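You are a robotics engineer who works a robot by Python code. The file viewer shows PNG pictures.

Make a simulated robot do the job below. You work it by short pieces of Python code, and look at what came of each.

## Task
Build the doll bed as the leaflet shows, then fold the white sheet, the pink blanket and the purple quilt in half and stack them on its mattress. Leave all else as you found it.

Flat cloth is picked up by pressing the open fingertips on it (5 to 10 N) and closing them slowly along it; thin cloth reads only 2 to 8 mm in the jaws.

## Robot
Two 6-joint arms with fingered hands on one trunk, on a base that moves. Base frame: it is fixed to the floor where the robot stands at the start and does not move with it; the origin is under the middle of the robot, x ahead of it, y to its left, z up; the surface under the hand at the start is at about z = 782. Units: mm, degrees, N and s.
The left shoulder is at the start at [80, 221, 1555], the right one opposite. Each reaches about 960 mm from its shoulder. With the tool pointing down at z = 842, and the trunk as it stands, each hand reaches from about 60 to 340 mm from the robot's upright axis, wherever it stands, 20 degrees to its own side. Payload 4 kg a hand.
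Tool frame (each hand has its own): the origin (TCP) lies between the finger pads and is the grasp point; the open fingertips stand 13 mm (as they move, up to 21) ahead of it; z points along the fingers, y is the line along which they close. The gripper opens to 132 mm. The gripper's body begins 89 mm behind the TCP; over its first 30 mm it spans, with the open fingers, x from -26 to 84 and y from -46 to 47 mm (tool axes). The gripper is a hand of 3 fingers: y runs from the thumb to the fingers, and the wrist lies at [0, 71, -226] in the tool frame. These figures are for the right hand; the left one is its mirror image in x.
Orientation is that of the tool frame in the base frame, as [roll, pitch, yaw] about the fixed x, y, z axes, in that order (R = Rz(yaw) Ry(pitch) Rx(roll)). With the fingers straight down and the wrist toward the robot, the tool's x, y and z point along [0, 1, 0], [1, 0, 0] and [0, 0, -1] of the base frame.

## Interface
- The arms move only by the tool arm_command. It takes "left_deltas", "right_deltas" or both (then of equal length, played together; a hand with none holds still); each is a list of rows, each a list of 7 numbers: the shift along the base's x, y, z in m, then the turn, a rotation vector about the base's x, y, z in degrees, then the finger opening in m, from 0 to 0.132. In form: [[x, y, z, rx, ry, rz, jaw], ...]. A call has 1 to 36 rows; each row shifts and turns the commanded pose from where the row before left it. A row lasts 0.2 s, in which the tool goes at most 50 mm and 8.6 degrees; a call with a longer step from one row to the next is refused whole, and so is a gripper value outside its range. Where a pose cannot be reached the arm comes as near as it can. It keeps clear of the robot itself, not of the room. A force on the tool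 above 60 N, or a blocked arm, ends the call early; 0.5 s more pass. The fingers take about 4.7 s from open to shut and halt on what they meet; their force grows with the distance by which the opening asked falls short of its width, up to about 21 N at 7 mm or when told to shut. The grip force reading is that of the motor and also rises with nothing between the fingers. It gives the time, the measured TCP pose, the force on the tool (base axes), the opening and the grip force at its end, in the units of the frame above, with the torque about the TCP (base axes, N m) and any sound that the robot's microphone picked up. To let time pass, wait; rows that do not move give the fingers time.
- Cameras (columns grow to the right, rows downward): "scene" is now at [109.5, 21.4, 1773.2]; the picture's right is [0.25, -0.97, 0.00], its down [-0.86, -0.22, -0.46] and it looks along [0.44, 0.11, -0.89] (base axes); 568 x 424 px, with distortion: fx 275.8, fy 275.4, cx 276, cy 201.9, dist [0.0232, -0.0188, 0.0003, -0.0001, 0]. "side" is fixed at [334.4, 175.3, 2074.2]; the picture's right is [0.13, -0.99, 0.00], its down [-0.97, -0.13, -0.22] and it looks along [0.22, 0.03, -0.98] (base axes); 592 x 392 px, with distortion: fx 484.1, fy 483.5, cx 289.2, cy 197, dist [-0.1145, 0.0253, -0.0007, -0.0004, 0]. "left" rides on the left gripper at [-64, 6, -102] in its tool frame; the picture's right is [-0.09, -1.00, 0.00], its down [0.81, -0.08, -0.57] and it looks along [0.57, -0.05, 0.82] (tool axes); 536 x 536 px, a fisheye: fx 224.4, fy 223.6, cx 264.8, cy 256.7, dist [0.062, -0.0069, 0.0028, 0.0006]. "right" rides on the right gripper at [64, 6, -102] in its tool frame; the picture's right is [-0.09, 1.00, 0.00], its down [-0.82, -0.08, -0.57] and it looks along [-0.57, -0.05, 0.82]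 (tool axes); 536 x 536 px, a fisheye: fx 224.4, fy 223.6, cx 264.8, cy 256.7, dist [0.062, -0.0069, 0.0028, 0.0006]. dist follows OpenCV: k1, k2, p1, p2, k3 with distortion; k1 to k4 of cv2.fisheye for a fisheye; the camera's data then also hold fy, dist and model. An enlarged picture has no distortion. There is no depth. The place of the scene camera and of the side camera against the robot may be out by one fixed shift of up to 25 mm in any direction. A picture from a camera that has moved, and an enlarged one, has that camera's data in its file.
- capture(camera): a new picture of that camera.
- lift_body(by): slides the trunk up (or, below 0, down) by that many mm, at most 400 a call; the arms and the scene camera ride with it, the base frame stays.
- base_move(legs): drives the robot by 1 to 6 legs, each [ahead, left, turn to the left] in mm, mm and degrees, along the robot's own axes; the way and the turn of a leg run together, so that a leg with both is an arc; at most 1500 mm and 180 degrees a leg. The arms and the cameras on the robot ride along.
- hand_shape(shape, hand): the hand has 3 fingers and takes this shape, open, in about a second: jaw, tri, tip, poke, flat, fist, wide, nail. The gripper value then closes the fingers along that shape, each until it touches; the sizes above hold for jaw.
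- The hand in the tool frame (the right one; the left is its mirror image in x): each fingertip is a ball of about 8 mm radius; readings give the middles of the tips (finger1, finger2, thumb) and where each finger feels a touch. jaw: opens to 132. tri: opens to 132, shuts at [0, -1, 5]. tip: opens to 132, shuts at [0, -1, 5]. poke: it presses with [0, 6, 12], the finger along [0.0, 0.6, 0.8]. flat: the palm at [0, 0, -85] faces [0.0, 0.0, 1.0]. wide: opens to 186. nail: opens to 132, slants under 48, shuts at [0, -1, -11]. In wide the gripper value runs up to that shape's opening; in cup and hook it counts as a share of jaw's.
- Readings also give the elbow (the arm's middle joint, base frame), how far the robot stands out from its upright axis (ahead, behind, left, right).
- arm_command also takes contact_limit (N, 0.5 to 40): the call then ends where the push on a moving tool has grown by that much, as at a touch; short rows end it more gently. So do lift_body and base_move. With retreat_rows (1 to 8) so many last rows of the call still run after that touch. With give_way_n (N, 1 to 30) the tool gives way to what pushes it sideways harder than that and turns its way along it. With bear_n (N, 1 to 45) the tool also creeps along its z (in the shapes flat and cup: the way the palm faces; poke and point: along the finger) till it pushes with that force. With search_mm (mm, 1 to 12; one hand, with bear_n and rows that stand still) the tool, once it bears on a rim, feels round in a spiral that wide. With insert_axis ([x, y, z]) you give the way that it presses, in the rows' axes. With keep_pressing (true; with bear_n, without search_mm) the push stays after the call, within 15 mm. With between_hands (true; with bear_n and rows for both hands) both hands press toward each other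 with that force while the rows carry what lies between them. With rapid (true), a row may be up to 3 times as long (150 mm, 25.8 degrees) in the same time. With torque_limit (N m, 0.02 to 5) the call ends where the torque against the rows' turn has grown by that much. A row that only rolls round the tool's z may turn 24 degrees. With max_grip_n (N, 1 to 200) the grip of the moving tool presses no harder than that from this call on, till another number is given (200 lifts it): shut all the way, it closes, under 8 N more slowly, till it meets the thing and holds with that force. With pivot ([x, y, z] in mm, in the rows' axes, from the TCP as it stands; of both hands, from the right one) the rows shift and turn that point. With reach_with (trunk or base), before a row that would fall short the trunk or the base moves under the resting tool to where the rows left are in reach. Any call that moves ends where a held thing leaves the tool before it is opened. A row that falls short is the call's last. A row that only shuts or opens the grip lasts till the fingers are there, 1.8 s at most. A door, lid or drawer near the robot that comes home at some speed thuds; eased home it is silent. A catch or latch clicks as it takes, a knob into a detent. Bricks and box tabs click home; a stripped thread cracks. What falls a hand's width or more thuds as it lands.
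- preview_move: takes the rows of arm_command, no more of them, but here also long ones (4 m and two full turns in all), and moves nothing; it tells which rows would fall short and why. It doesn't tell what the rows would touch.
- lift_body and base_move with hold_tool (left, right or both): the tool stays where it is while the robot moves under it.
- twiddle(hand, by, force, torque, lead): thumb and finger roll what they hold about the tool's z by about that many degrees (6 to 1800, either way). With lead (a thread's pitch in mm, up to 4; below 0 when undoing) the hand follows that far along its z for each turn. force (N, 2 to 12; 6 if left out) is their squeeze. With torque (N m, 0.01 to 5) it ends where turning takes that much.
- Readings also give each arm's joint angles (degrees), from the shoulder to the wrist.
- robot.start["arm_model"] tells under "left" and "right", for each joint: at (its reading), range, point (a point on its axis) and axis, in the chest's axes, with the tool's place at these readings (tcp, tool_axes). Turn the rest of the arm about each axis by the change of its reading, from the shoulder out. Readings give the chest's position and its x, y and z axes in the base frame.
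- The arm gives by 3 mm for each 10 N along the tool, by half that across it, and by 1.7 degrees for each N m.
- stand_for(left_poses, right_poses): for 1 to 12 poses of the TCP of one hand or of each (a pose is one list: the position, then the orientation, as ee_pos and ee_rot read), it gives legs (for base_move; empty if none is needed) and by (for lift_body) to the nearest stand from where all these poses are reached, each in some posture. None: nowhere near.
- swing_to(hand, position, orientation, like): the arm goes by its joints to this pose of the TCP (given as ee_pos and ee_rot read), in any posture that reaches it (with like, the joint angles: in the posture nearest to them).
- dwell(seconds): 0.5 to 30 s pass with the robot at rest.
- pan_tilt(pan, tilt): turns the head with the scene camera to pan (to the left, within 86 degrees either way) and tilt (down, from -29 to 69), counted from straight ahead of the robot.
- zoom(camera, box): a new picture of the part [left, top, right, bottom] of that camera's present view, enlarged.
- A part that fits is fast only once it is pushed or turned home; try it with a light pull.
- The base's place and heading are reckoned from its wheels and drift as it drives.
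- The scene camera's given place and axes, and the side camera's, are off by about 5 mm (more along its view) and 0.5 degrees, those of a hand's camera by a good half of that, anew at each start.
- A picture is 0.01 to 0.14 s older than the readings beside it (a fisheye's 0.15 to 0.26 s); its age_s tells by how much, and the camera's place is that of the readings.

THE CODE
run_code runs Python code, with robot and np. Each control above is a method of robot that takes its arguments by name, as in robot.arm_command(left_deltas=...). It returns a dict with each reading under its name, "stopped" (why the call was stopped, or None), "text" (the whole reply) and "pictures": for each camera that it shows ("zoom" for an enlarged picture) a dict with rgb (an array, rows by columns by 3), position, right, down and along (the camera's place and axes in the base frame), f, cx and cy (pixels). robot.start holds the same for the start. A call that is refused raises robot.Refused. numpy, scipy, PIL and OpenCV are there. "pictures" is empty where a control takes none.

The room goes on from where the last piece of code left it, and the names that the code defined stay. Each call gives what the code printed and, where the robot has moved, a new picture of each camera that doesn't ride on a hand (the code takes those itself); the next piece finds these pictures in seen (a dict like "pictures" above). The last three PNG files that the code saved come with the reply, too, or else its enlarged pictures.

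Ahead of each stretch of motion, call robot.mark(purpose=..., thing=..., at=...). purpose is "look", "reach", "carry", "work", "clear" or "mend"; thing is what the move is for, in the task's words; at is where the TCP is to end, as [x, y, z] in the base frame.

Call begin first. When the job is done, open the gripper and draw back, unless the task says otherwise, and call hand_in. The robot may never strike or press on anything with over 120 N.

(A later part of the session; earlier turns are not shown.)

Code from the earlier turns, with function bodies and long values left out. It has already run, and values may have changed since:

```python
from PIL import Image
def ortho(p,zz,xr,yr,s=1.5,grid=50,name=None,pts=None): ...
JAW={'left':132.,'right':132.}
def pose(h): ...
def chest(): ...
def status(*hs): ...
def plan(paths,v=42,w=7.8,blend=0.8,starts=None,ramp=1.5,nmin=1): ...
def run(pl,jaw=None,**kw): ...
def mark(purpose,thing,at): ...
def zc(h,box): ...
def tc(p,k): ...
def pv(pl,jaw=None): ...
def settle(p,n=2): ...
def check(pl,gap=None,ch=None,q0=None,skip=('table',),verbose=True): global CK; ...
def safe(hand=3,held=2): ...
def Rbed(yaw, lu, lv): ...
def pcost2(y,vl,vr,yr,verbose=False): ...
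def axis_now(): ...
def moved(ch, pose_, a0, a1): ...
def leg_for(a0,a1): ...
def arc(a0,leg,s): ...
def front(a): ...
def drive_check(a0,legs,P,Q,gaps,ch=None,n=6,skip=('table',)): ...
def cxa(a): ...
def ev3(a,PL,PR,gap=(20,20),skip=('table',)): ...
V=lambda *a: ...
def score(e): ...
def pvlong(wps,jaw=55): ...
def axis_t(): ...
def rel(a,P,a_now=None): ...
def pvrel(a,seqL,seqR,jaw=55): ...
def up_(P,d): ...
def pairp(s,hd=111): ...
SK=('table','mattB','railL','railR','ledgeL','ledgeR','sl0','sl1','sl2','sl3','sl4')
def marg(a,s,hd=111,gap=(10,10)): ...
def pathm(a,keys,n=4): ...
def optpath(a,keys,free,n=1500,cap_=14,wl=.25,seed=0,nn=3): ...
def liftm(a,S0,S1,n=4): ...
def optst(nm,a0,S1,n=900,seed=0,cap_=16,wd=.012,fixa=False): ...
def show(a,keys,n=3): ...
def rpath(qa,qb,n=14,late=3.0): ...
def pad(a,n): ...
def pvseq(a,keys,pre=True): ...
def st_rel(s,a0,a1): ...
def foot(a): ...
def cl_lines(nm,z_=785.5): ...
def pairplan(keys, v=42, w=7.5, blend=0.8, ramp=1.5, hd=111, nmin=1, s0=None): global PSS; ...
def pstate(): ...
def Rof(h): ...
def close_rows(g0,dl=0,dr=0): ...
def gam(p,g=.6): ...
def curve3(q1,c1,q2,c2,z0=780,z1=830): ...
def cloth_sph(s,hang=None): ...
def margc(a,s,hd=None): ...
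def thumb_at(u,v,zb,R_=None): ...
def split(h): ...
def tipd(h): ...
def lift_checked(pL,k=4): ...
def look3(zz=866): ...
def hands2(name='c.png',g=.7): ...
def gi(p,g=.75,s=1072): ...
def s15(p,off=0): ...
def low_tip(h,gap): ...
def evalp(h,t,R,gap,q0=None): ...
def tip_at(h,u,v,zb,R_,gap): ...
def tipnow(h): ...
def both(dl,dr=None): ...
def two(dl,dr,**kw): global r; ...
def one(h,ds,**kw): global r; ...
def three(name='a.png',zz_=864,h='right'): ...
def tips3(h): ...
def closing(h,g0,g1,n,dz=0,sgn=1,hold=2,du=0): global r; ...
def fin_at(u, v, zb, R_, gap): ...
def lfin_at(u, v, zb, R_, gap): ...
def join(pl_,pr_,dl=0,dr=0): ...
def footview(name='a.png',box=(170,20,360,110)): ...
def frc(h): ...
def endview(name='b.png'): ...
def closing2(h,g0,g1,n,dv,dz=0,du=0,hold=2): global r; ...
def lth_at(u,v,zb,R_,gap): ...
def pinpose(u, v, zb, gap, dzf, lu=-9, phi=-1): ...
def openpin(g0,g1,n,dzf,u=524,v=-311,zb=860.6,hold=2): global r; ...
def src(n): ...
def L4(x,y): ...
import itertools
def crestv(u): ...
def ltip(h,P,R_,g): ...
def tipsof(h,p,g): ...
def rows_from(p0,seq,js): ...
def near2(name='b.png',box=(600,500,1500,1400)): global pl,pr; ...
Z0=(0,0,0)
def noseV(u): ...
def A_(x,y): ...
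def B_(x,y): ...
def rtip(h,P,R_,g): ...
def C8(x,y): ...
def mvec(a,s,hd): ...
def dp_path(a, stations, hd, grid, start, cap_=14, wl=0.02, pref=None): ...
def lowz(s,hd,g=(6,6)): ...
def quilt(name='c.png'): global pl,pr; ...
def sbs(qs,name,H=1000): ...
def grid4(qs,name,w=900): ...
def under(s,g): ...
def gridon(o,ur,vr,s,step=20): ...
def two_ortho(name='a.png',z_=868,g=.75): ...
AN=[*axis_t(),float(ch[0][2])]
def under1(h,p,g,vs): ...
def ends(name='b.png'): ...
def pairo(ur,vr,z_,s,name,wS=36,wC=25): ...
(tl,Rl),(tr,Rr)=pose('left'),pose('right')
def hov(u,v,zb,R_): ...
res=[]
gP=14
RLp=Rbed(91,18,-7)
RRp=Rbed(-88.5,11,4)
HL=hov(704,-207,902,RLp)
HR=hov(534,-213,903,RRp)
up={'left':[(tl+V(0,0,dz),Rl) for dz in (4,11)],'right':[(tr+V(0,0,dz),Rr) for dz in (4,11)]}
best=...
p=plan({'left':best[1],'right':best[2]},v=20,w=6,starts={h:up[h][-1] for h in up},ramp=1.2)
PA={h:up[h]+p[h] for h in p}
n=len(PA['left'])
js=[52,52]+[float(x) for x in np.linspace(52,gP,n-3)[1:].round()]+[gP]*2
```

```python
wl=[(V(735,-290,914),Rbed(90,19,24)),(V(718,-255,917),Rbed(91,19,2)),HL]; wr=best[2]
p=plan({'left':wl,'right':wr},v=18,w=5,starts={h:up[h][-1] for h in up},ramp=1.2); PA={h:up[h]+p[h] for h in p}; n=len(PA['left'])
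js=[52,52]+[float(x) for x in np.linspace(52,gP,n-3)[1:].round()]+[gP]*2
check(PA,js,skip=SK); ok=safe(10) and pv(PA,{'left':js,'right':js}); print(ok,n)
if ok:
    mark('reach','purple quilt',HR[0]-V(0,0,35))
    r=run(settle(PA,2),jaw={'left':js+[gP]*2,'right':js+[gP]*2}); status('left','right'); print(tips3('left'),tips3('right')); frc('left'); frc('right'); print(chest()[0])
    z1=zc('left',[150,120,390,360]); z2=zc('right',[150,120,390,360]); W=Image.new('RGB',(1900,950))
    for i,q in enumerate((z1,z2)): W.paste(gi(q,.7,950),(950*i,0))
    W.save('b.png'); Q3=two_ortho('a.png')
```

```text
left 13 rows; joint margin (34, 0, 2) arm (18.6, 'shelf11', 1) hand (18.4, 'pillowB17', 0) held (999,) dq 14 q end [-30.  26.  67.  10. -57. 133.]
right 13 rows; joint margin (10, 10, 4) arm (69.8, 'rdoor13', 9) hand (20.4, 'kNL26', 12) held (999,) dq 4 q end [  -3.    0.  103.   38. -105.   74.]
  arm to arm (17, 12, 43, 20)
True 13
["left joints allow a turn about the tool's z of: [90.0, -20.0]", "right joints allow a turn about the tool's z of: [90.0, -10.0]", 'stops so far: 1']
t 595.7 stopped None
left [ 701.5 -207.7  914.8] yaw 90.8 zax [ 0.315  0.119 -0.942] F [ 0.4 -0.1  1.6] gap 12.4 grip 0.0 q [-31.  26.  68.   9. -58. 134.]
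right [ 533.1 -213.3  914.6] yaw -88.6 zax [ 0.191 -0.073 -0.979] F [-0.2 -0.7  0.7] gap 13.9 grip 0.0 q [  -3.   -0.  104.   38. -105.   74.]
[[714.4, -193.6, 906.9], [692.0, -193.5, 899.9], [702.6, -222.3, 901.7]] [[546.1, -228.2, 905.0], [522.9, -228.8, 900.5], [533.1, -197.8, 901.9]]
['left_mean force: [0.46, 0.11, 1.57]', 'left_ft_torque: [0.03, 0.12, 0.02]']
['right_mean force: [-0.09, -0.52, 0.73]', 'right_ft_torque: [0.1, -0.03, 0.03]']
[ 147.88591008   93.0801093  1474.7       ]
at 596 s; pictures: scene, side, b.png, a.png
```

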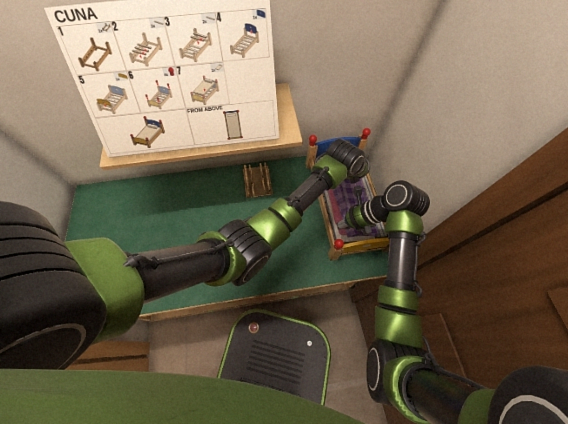

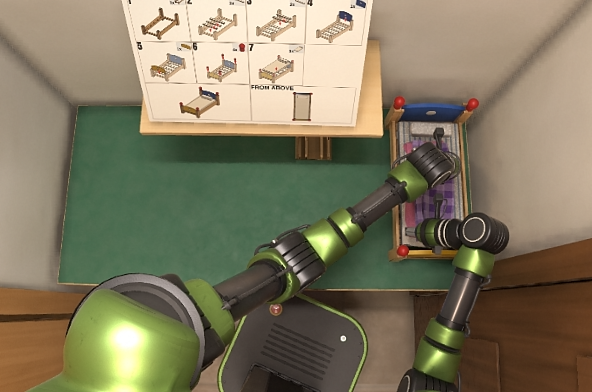

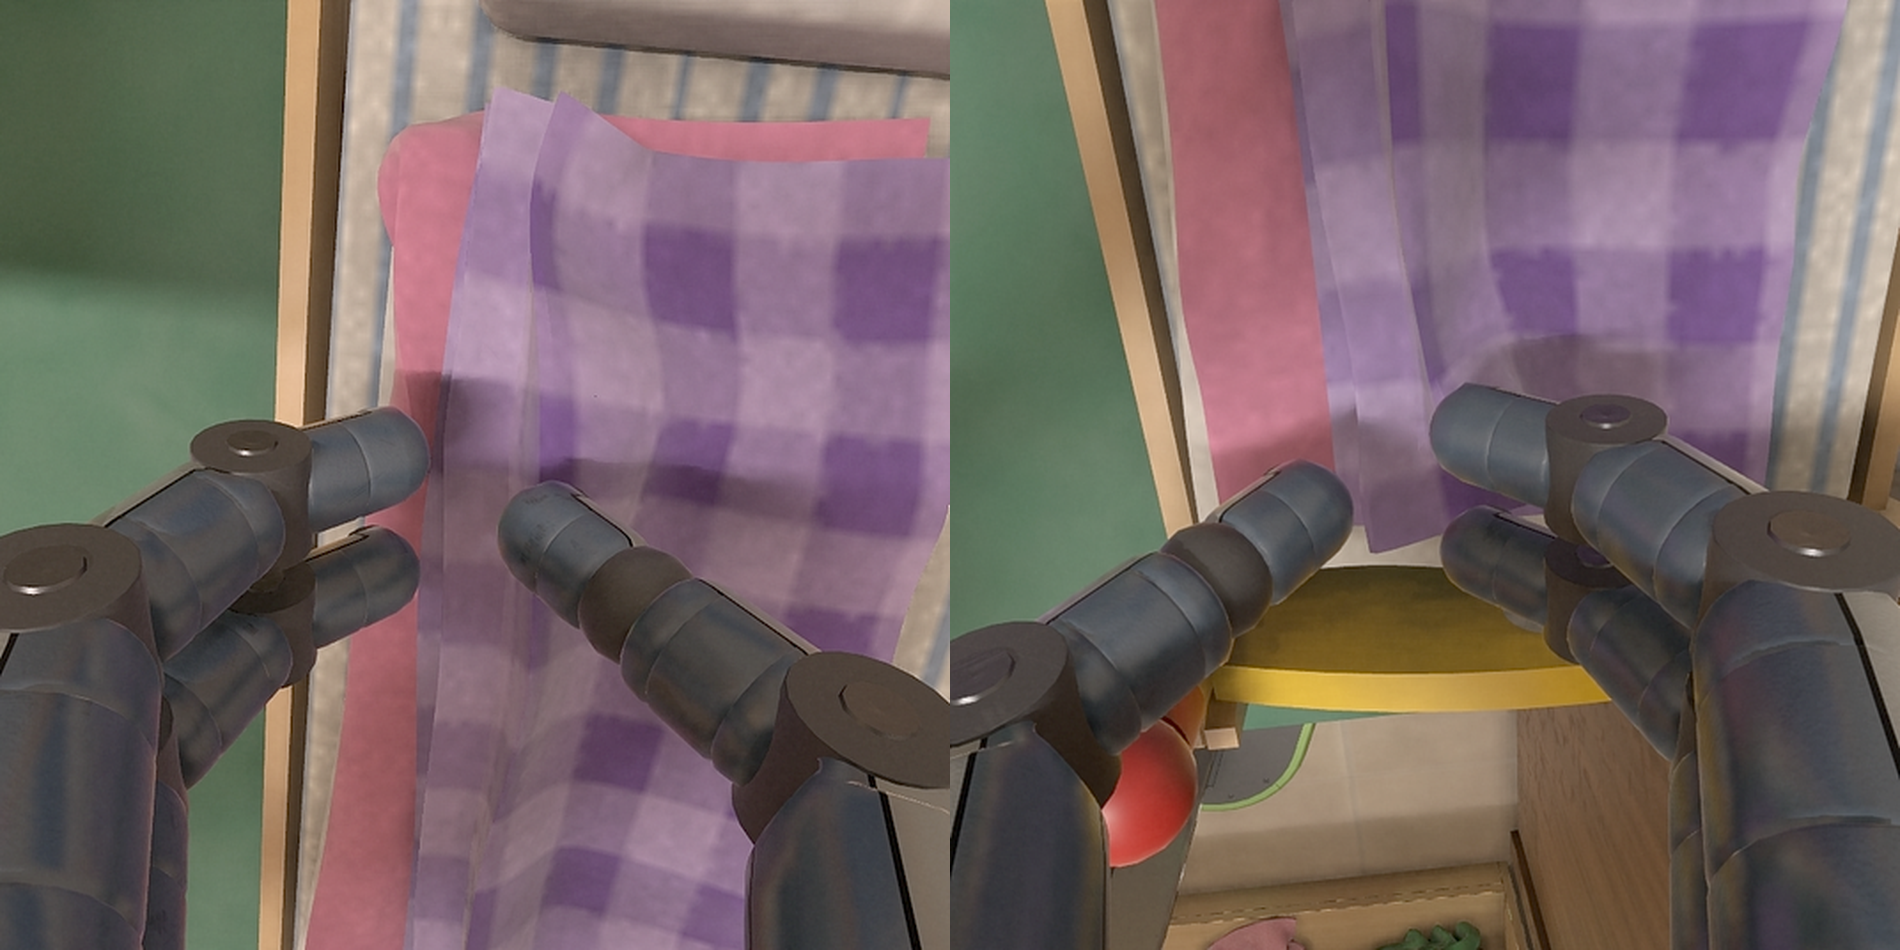

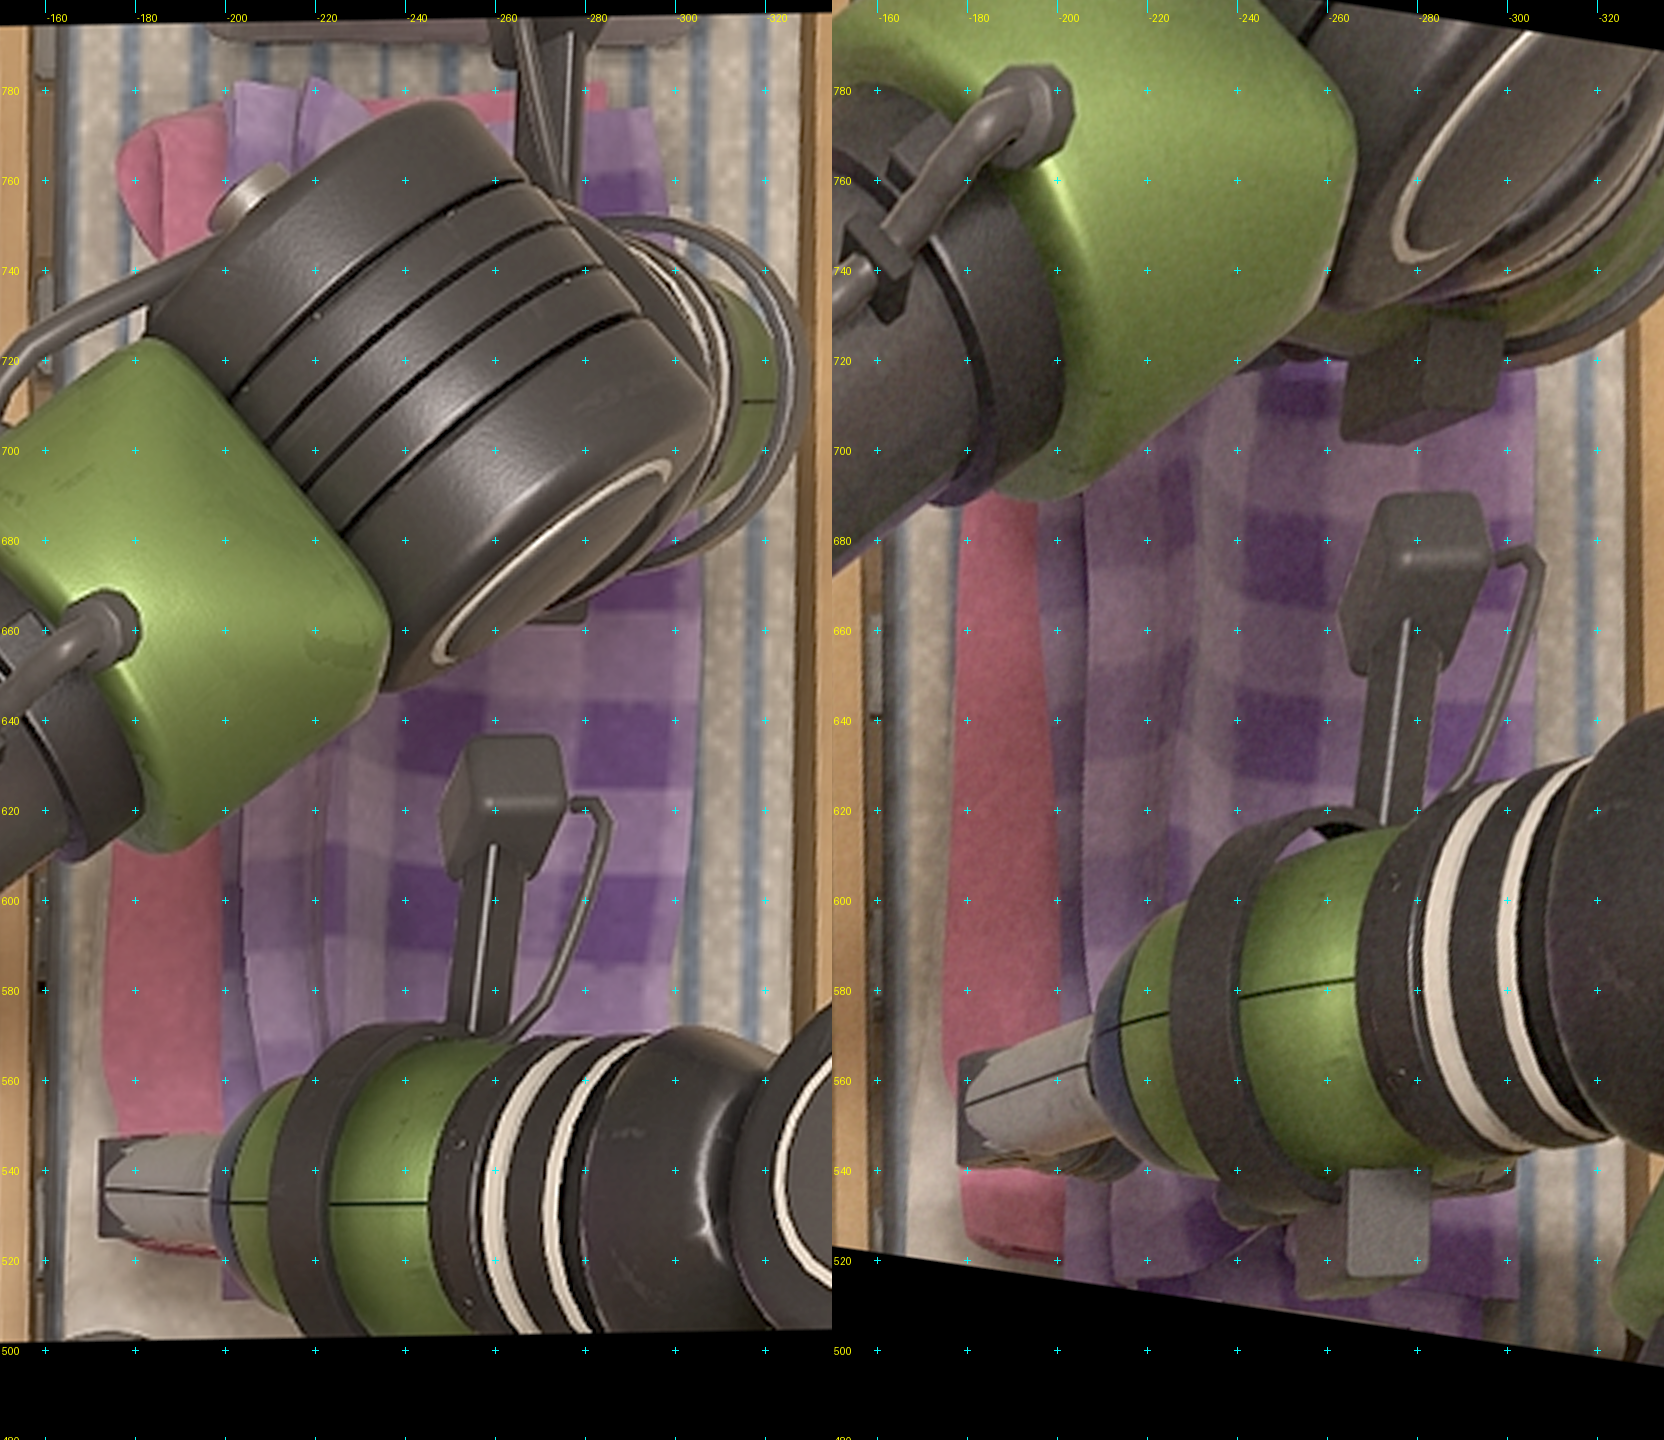

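```python
zl=zc('left',[205,180,335,330]); zr=zc('right',[205,170,335,320]); qL=tc(zl,'L'); qR=tc(zr,'R'); print(qL['position'].round(0),qR['position'].round(0))
ims=[]
for q,ur in ((qL,(670,760)),(qR,(500,590))):
    o=ortho(q,878,ur,(-255,-175),s=11,grid=0); a_=np.array(o).astype(float)/255; a_=np.clip((a_**.8-.15)*1.7,0,1); ims.append(gridon(Image.fromarray((255*a_).astype(np.uint8)),ur,(-255,-175),11,10))
W=Image.new('RGB',(880*2,990)); [W.paste(m,(880*i,0)) for i,m in enumerate(ims)]; W.save('a.png')
```

```text
[ 733. -212. 1033.] [ 577. -210. 1028.]
at 596 s; pictures: a.png
```

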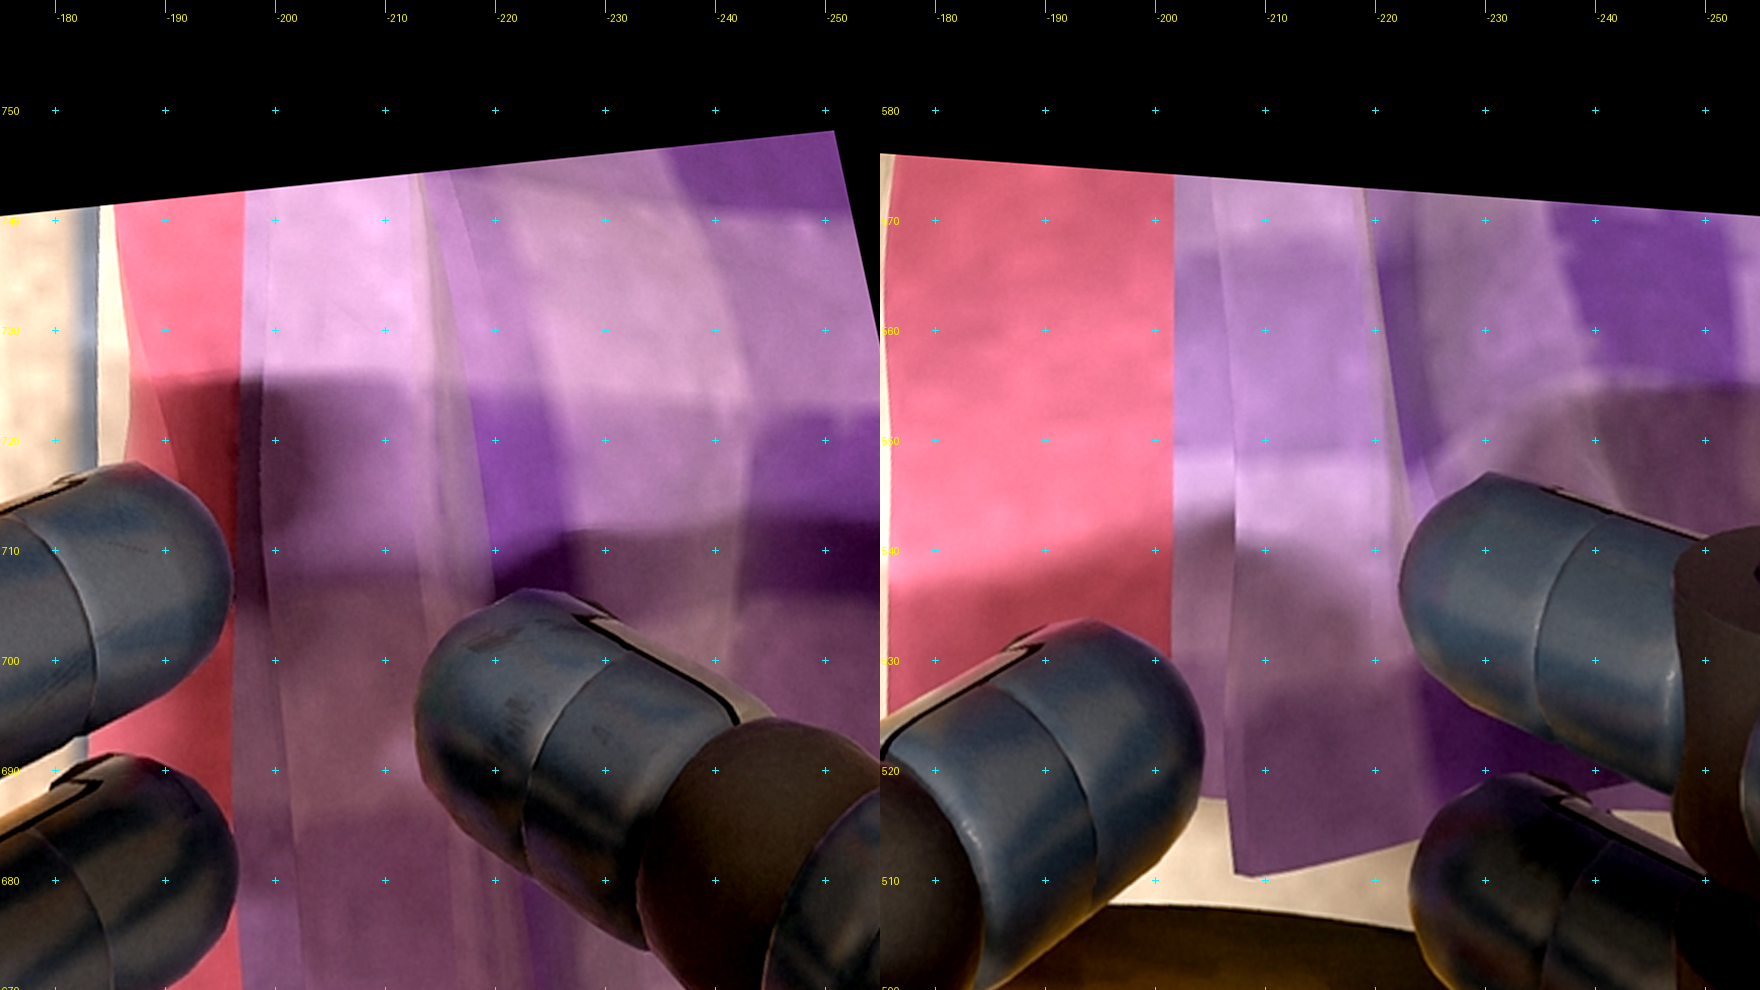

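```python
def lowat(h,u,v,zb,R_,g):
    t,_=hov(u,v,zb,R_); T=np.array(tipsof(h,(t,R_),g)); return (t+V(0,0,zb-T[:,2].min()),R_)
wl=[lowat('left',703,-198,889,RLp,gP),lowat('left',703,-206,874,RLp,gP),lowat('left',703,-211,867.3,RLp,gP)]
wr=[lowat('right',536,-205,888,RRp,gP),lowat('right',536,-213,873,RRp,gP),lowat('right',536,-217,866.2,RRp,gP)]
print(tipsof('left',wl[-1],gP),tipsof('right',wr[-1],gP))
pD=plan({'left':wl,'right':wr},v=6,w=3,blend=.6,ramp=1.5); check(pD,gP,skip=SK); ok=safe(10) and pv(pD); print(ok,len(pD['left']))
def pinchview(name='b.png'):
    z1=zc('left',[170,130,370,340]); z2=zc('right',[170,130,370,340]); W=Image.new('RGB',(1900,950))
    for i,q in enumerate((z1,z2)): W.paste(gi(q,.6,950),(950*i,0))
    W.save(name); return z1,z2
if ok:
    r=run(settle(pD,3)); status('left','right'); print(tips3('left'),tips3('right')); frc('left'); frc('right')
    pinchview(); Q4=two_ortho('a.png')
```

```text
[[691.5, -195.8, 867.3], [714.3, -196.3, 874.7], [703.1, -226.5, 868.4]] [[548.3, -231.5, 870.7], [524.7, -232.5, 866.2], [535.5, -201.5, 867.1]]
left 9 rows; joint margin (39, 0, 5) arm (48.4, 'shelf12', 3) hand (66.8, 'pillowB17', 7) held (999,) dq 2 q end [-31.  27.  60.  10. -51. 132.]
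right 9 rows; joint margin (11, 0, 4) arm (72.8, 'rdoor13', 8) hand (16.2, 'kNL27', 6) held (999,) dq 1 q end [  -2.    0.   97.   37. -100.   70.]
  arm to arm (13, 3, 43, 20)
True 9
["left joints allow a turn about the tool's z of: [70.0, -20.0]", "right joints allow a turn about the tool's z of: [90.0, -20.0]", 'stops so far: 1']
t 598.2 stopped None
left [ 702.1 -211.1  881.7] yaw 91.1 zax [ 0.306  0.115 -0.945] F [0.5 0.5 2.3] gap 12.7 grip 0.2 q [-31.  27.  60.  10. -51. 133.]
right [ 534.8 -217.1  880.6] yaw -88.6 zax [ 0.191 -0.073 -0.979] F [0.2 0.5 1.6] gap 13.6 grip 0.1 q [  -2.   -0.   98.   37. -101.   70.]
[[714.9, -196.9, 873.6], [692.2, -195.6, 867.3], [703.2, -225.8, 868.7]] [[547.8, -231.9, 871.0], [524.5, -232.5, 866.5], [534.8, -201.5, 867.9]]
['left_mean force: [0.44, 0.48, 1.84]', 'left_ft_torque: [-0.09, 0.18, -0.01]']
['right_mean force: [0.08, 0.36, 1.42]', 'right_ft_torque: [-0.06, 0.02, 0.02]']
at 598 s; pictures: scene, side, b.png, a.png
```

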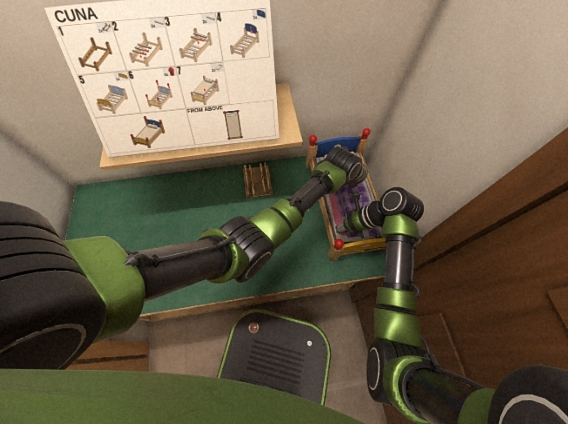

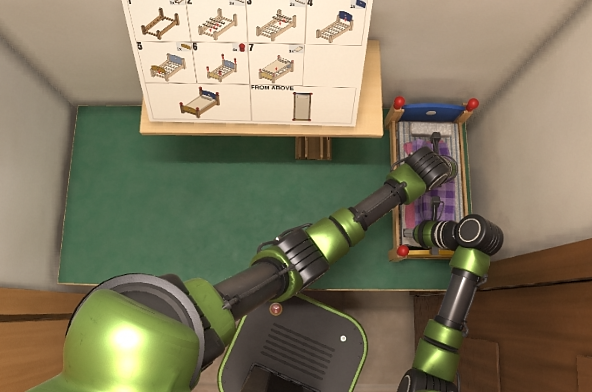

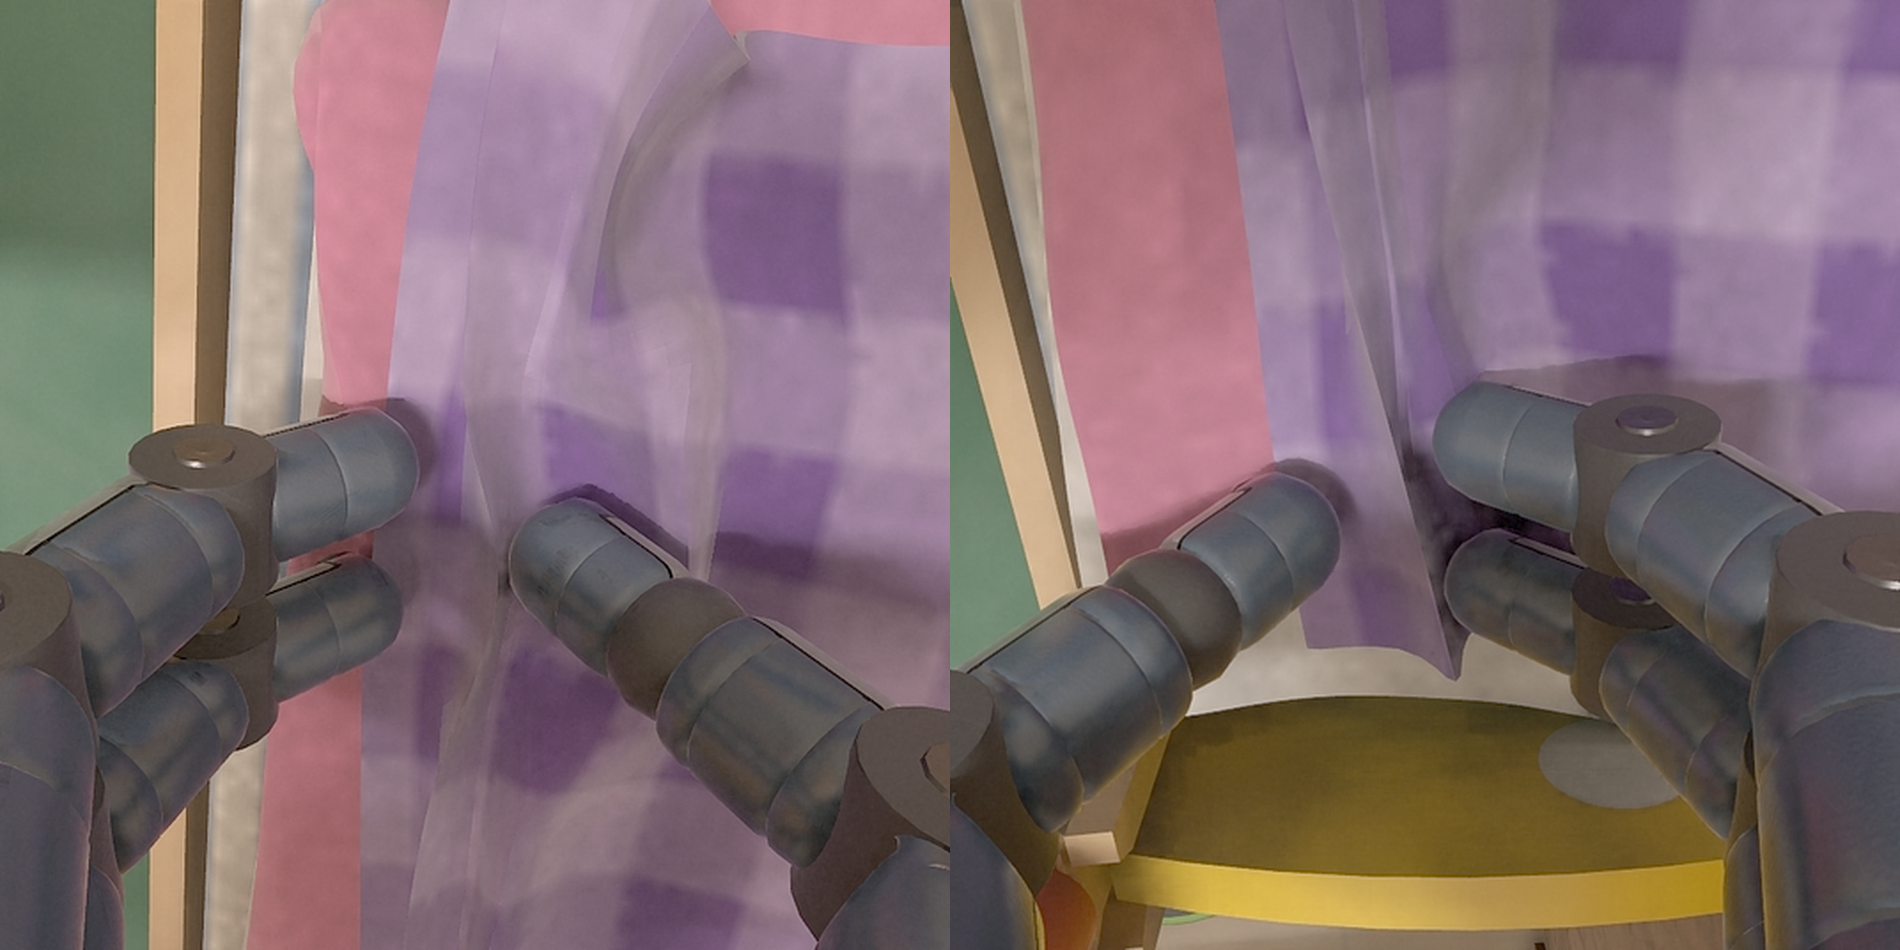

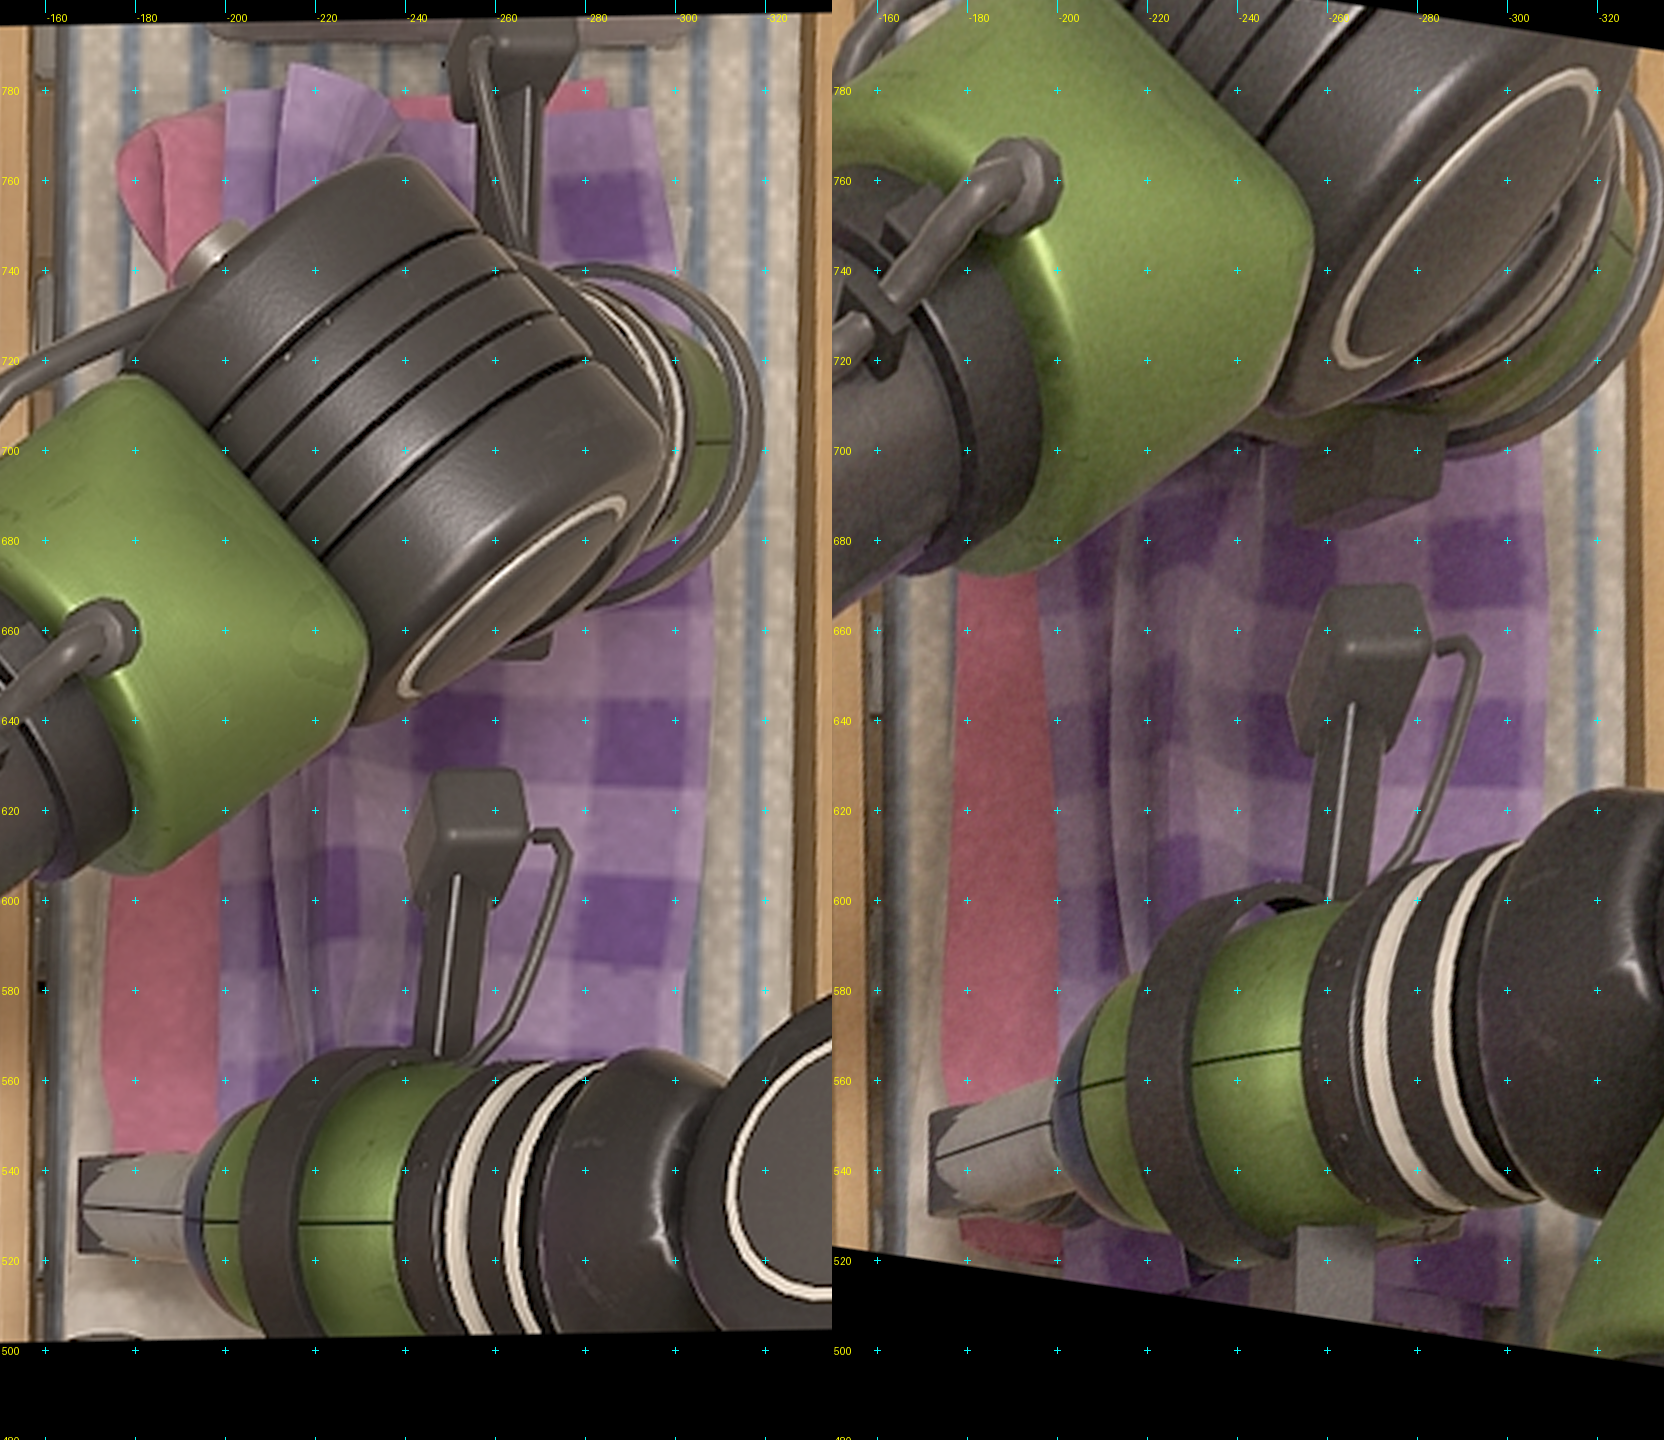

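```python
JAW['left']=0; JAW['right']=0
two([(0,-.8,-.8),(0,-.7,0)]+[Z0]*3,[(0,-1.3,-.7),(0,-1.2,0)]+[Z0]*3); status('left','right'); print(tipd('left'),tipd('right')); print(tips3('left'),tips3('right'))
pinchview()
```

```text
None [[714.9, -206.2, 872.5], [690.9, -203.5, 865.1]] [[536.7, -214.0, 866.5]]
['left_mean force: [-0.77, 0.72, 3.51]', 'right_mean force: [1.41, 0.35, 3.41]']
t 599.8 stopped None
left [ 701.8 -212.7  882.3] yaw 91.0 zax [ 0.306  0.116 -0.945] F [-1.8  1.3  5.1] gap 0.0 grip 21.1 q [-31.  27.  60.  10. -51. 133.]
right [ 535.7 -220.3  880.7] yaw -88.7 zax [ 0.193 -0.075 -0.978] F [ 3.1 -0.7  2.8] gap 0.0 grip 20.9 q [  -2.   -0.   98.   37. -101.   70.]
([[-11.8, 6.1, 6.5], [13.3, 8.3, 6.4], [0.8, -7.8, 5.3]], array([18.8, 20.4])) ([[12.0, 4.1, 6.1], [-13.0, 4.8, 4.6], [0.0, -6.7, 5.8]], array([16.1, 17.4]))
[[714.9, -206.2, 872.5], [690.9, -203.5, 865.1], [702.8, -219.9, 868.1]] [[548.7, -224.4, 869.4], [523.9, -225.9, 866.1], [536.7, -214.0, 866.5]]
at 600 s; pictures: scene, side, b.png
```

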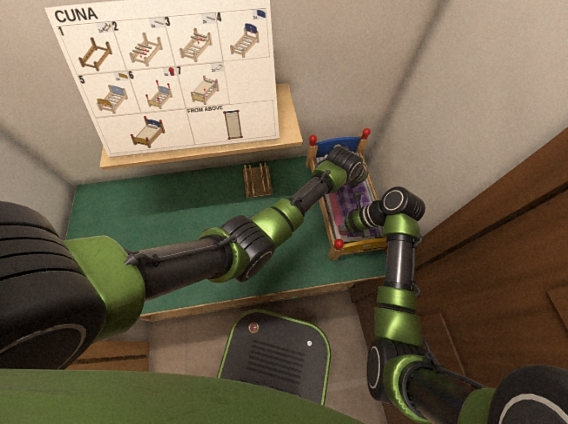

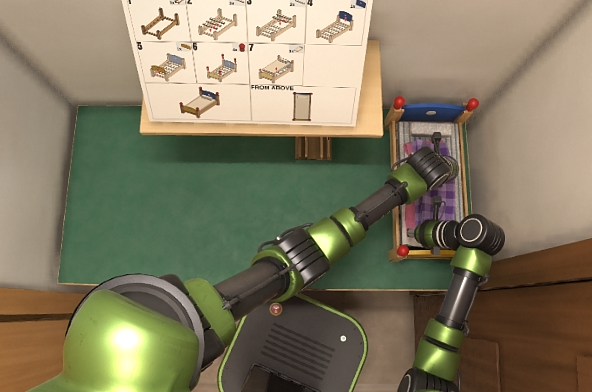

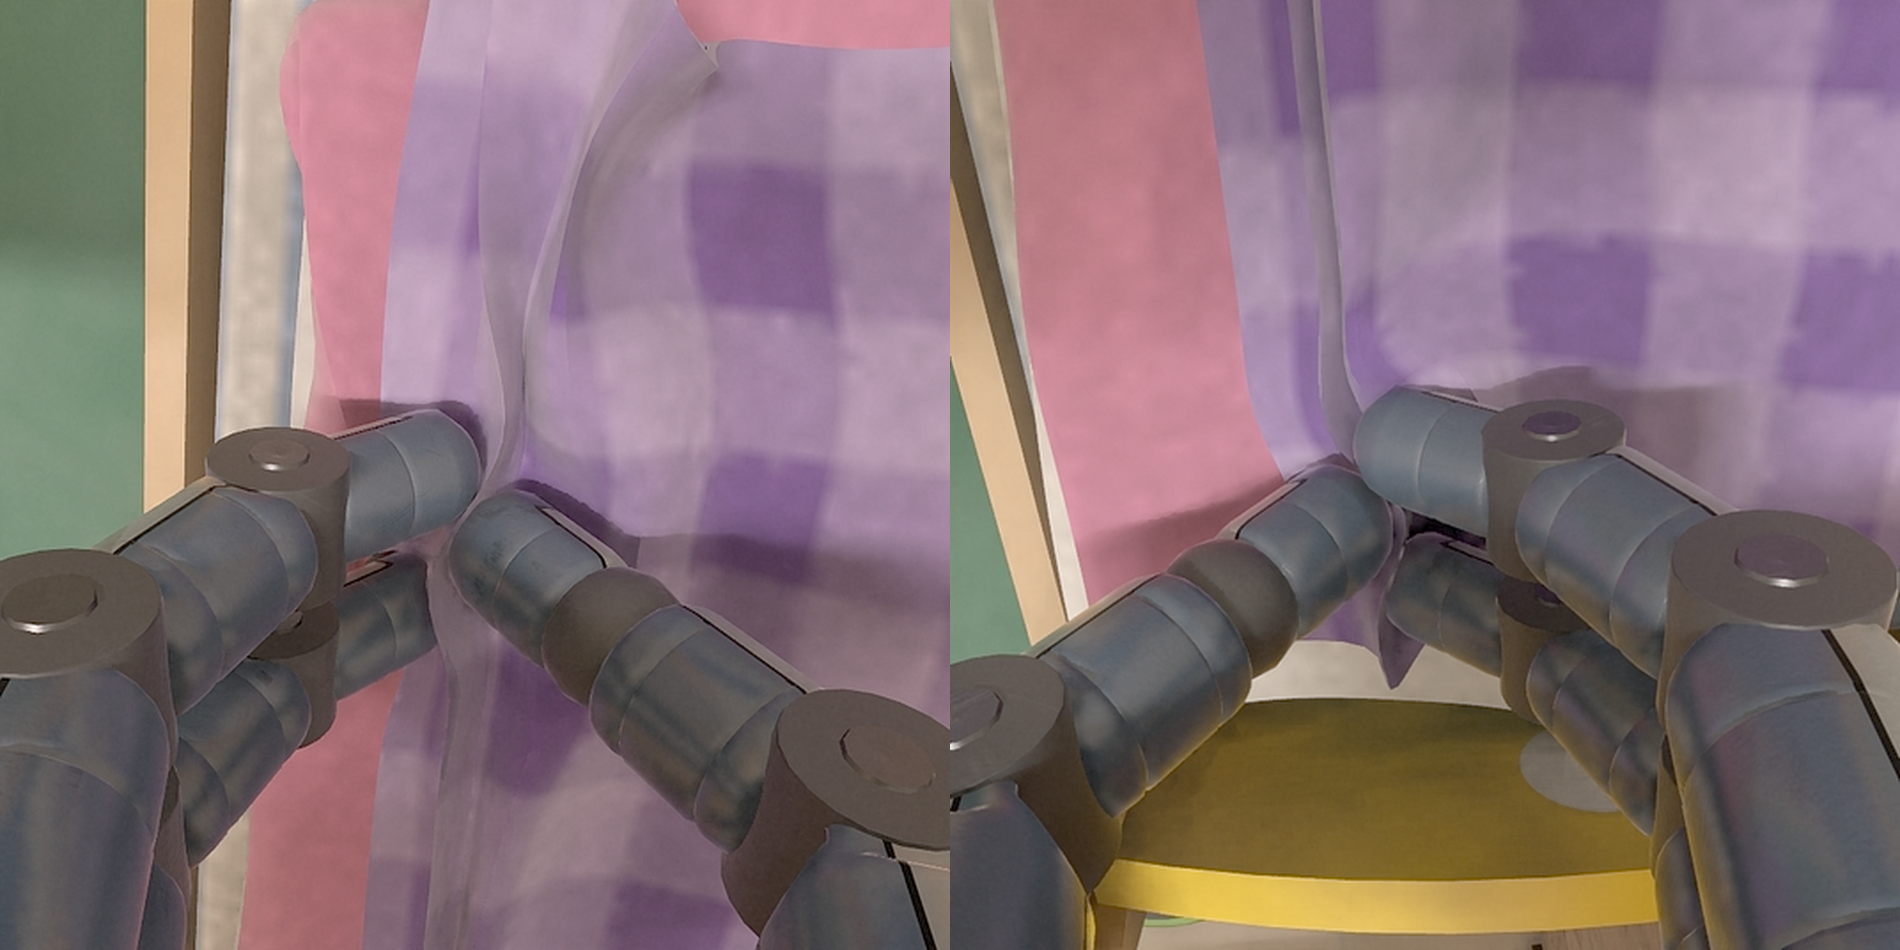

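```python
(tl,Rl),(tr,Rr)=pose('left'),pose('right')
arc=[(0,3),(1.5,8),(5,13.5),(11,17),(17,17),(22.5,14),(26.5,9.5),(28.5,5.5)]
pP={'left':[(tl+V(-min(1,.5*(i+1)),a*1.0,b),Rl) for i,(a,b) in enumerate(arc)],'right':[(tr+V(min(1.5,.7*(i+1)),a*1.1,b),Rr) for i,(a,b) in enumerate(arc)]}
check(pP,0,skip=SK); ok=safe(10) and pv(pP); print(ok)
if ok:
    mark('work','purple quilt',pP['right'][-1][0])
    r=run(settle(pP,3)); status('left','right'); print(tipd('left'),tipd('right')); print(tips3('left'),tips3('right'))
    pl,pr=hands2('c.png'); pinchview(); Q5=two_ortho('a.png')
```

```text
left 8 rows; joint margin (39, 0, 5) arm (37.4, 'shelf12', 7) hand (67.1, 'pillowB17', 0) held (999,) dq 2 q end [-29.  23.  67.  11. -55. 131.]
right 8 rows; joint margin (13, 2, 4) arm (70.7, 'rdoor13', 0) hand (18.5, 'kNL27', 0) held (999,) dq 1 q end [ -7.  -1.  99.  37. -99.  74.]
  arm to arm (11, 1, 43, 20)
True
["left joints allow a turn about the tool's z of: [90.0, -20.0]", "right joints allow a turn about the tool's z of: [90.0, -30.0]", 'stops so far: 1']
t 602.1 stopped None
left [ 699.8 -183.6  886.2] yaw 91.1 zax [ 0.304  0.115 -0.946] F [-2.1  0.6  2.7] gap 0.0 grip 21.0 q [-29.  23.  68.  11. -55. 132.]
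right [ 537.7 -187.8  886.4] yaw -88.7 zax [ 0.193 -0.075 -0.978] F [3.6 0.4 2.6] gap 0.0 grip 20.8 q [ -7.  -1. 100.  37. -99.  74.]
([[-11.8, 6.1, 6.5], [11.7, 5.8, 5.9], [-0.1, -6.0, 3.1]], array([17.2, 16.9])) ([[11.6, 4.1, 4.9], [-13.0, 4.8, 4.6], [0.4, -6.4, 4.3]], array([15.4, 17.5]))
[[712.9, -177.0, 876.3], [690.4, -177.0, 869.7], [701.0, -189.2, 874.6]] [[550.1, -191.8, 876.1], [525.9, -193.4, 871.8], [538.8, -181.7, 873.8]]
at 602 s; pictures: scene, side, c.png, b.png, a.png
```

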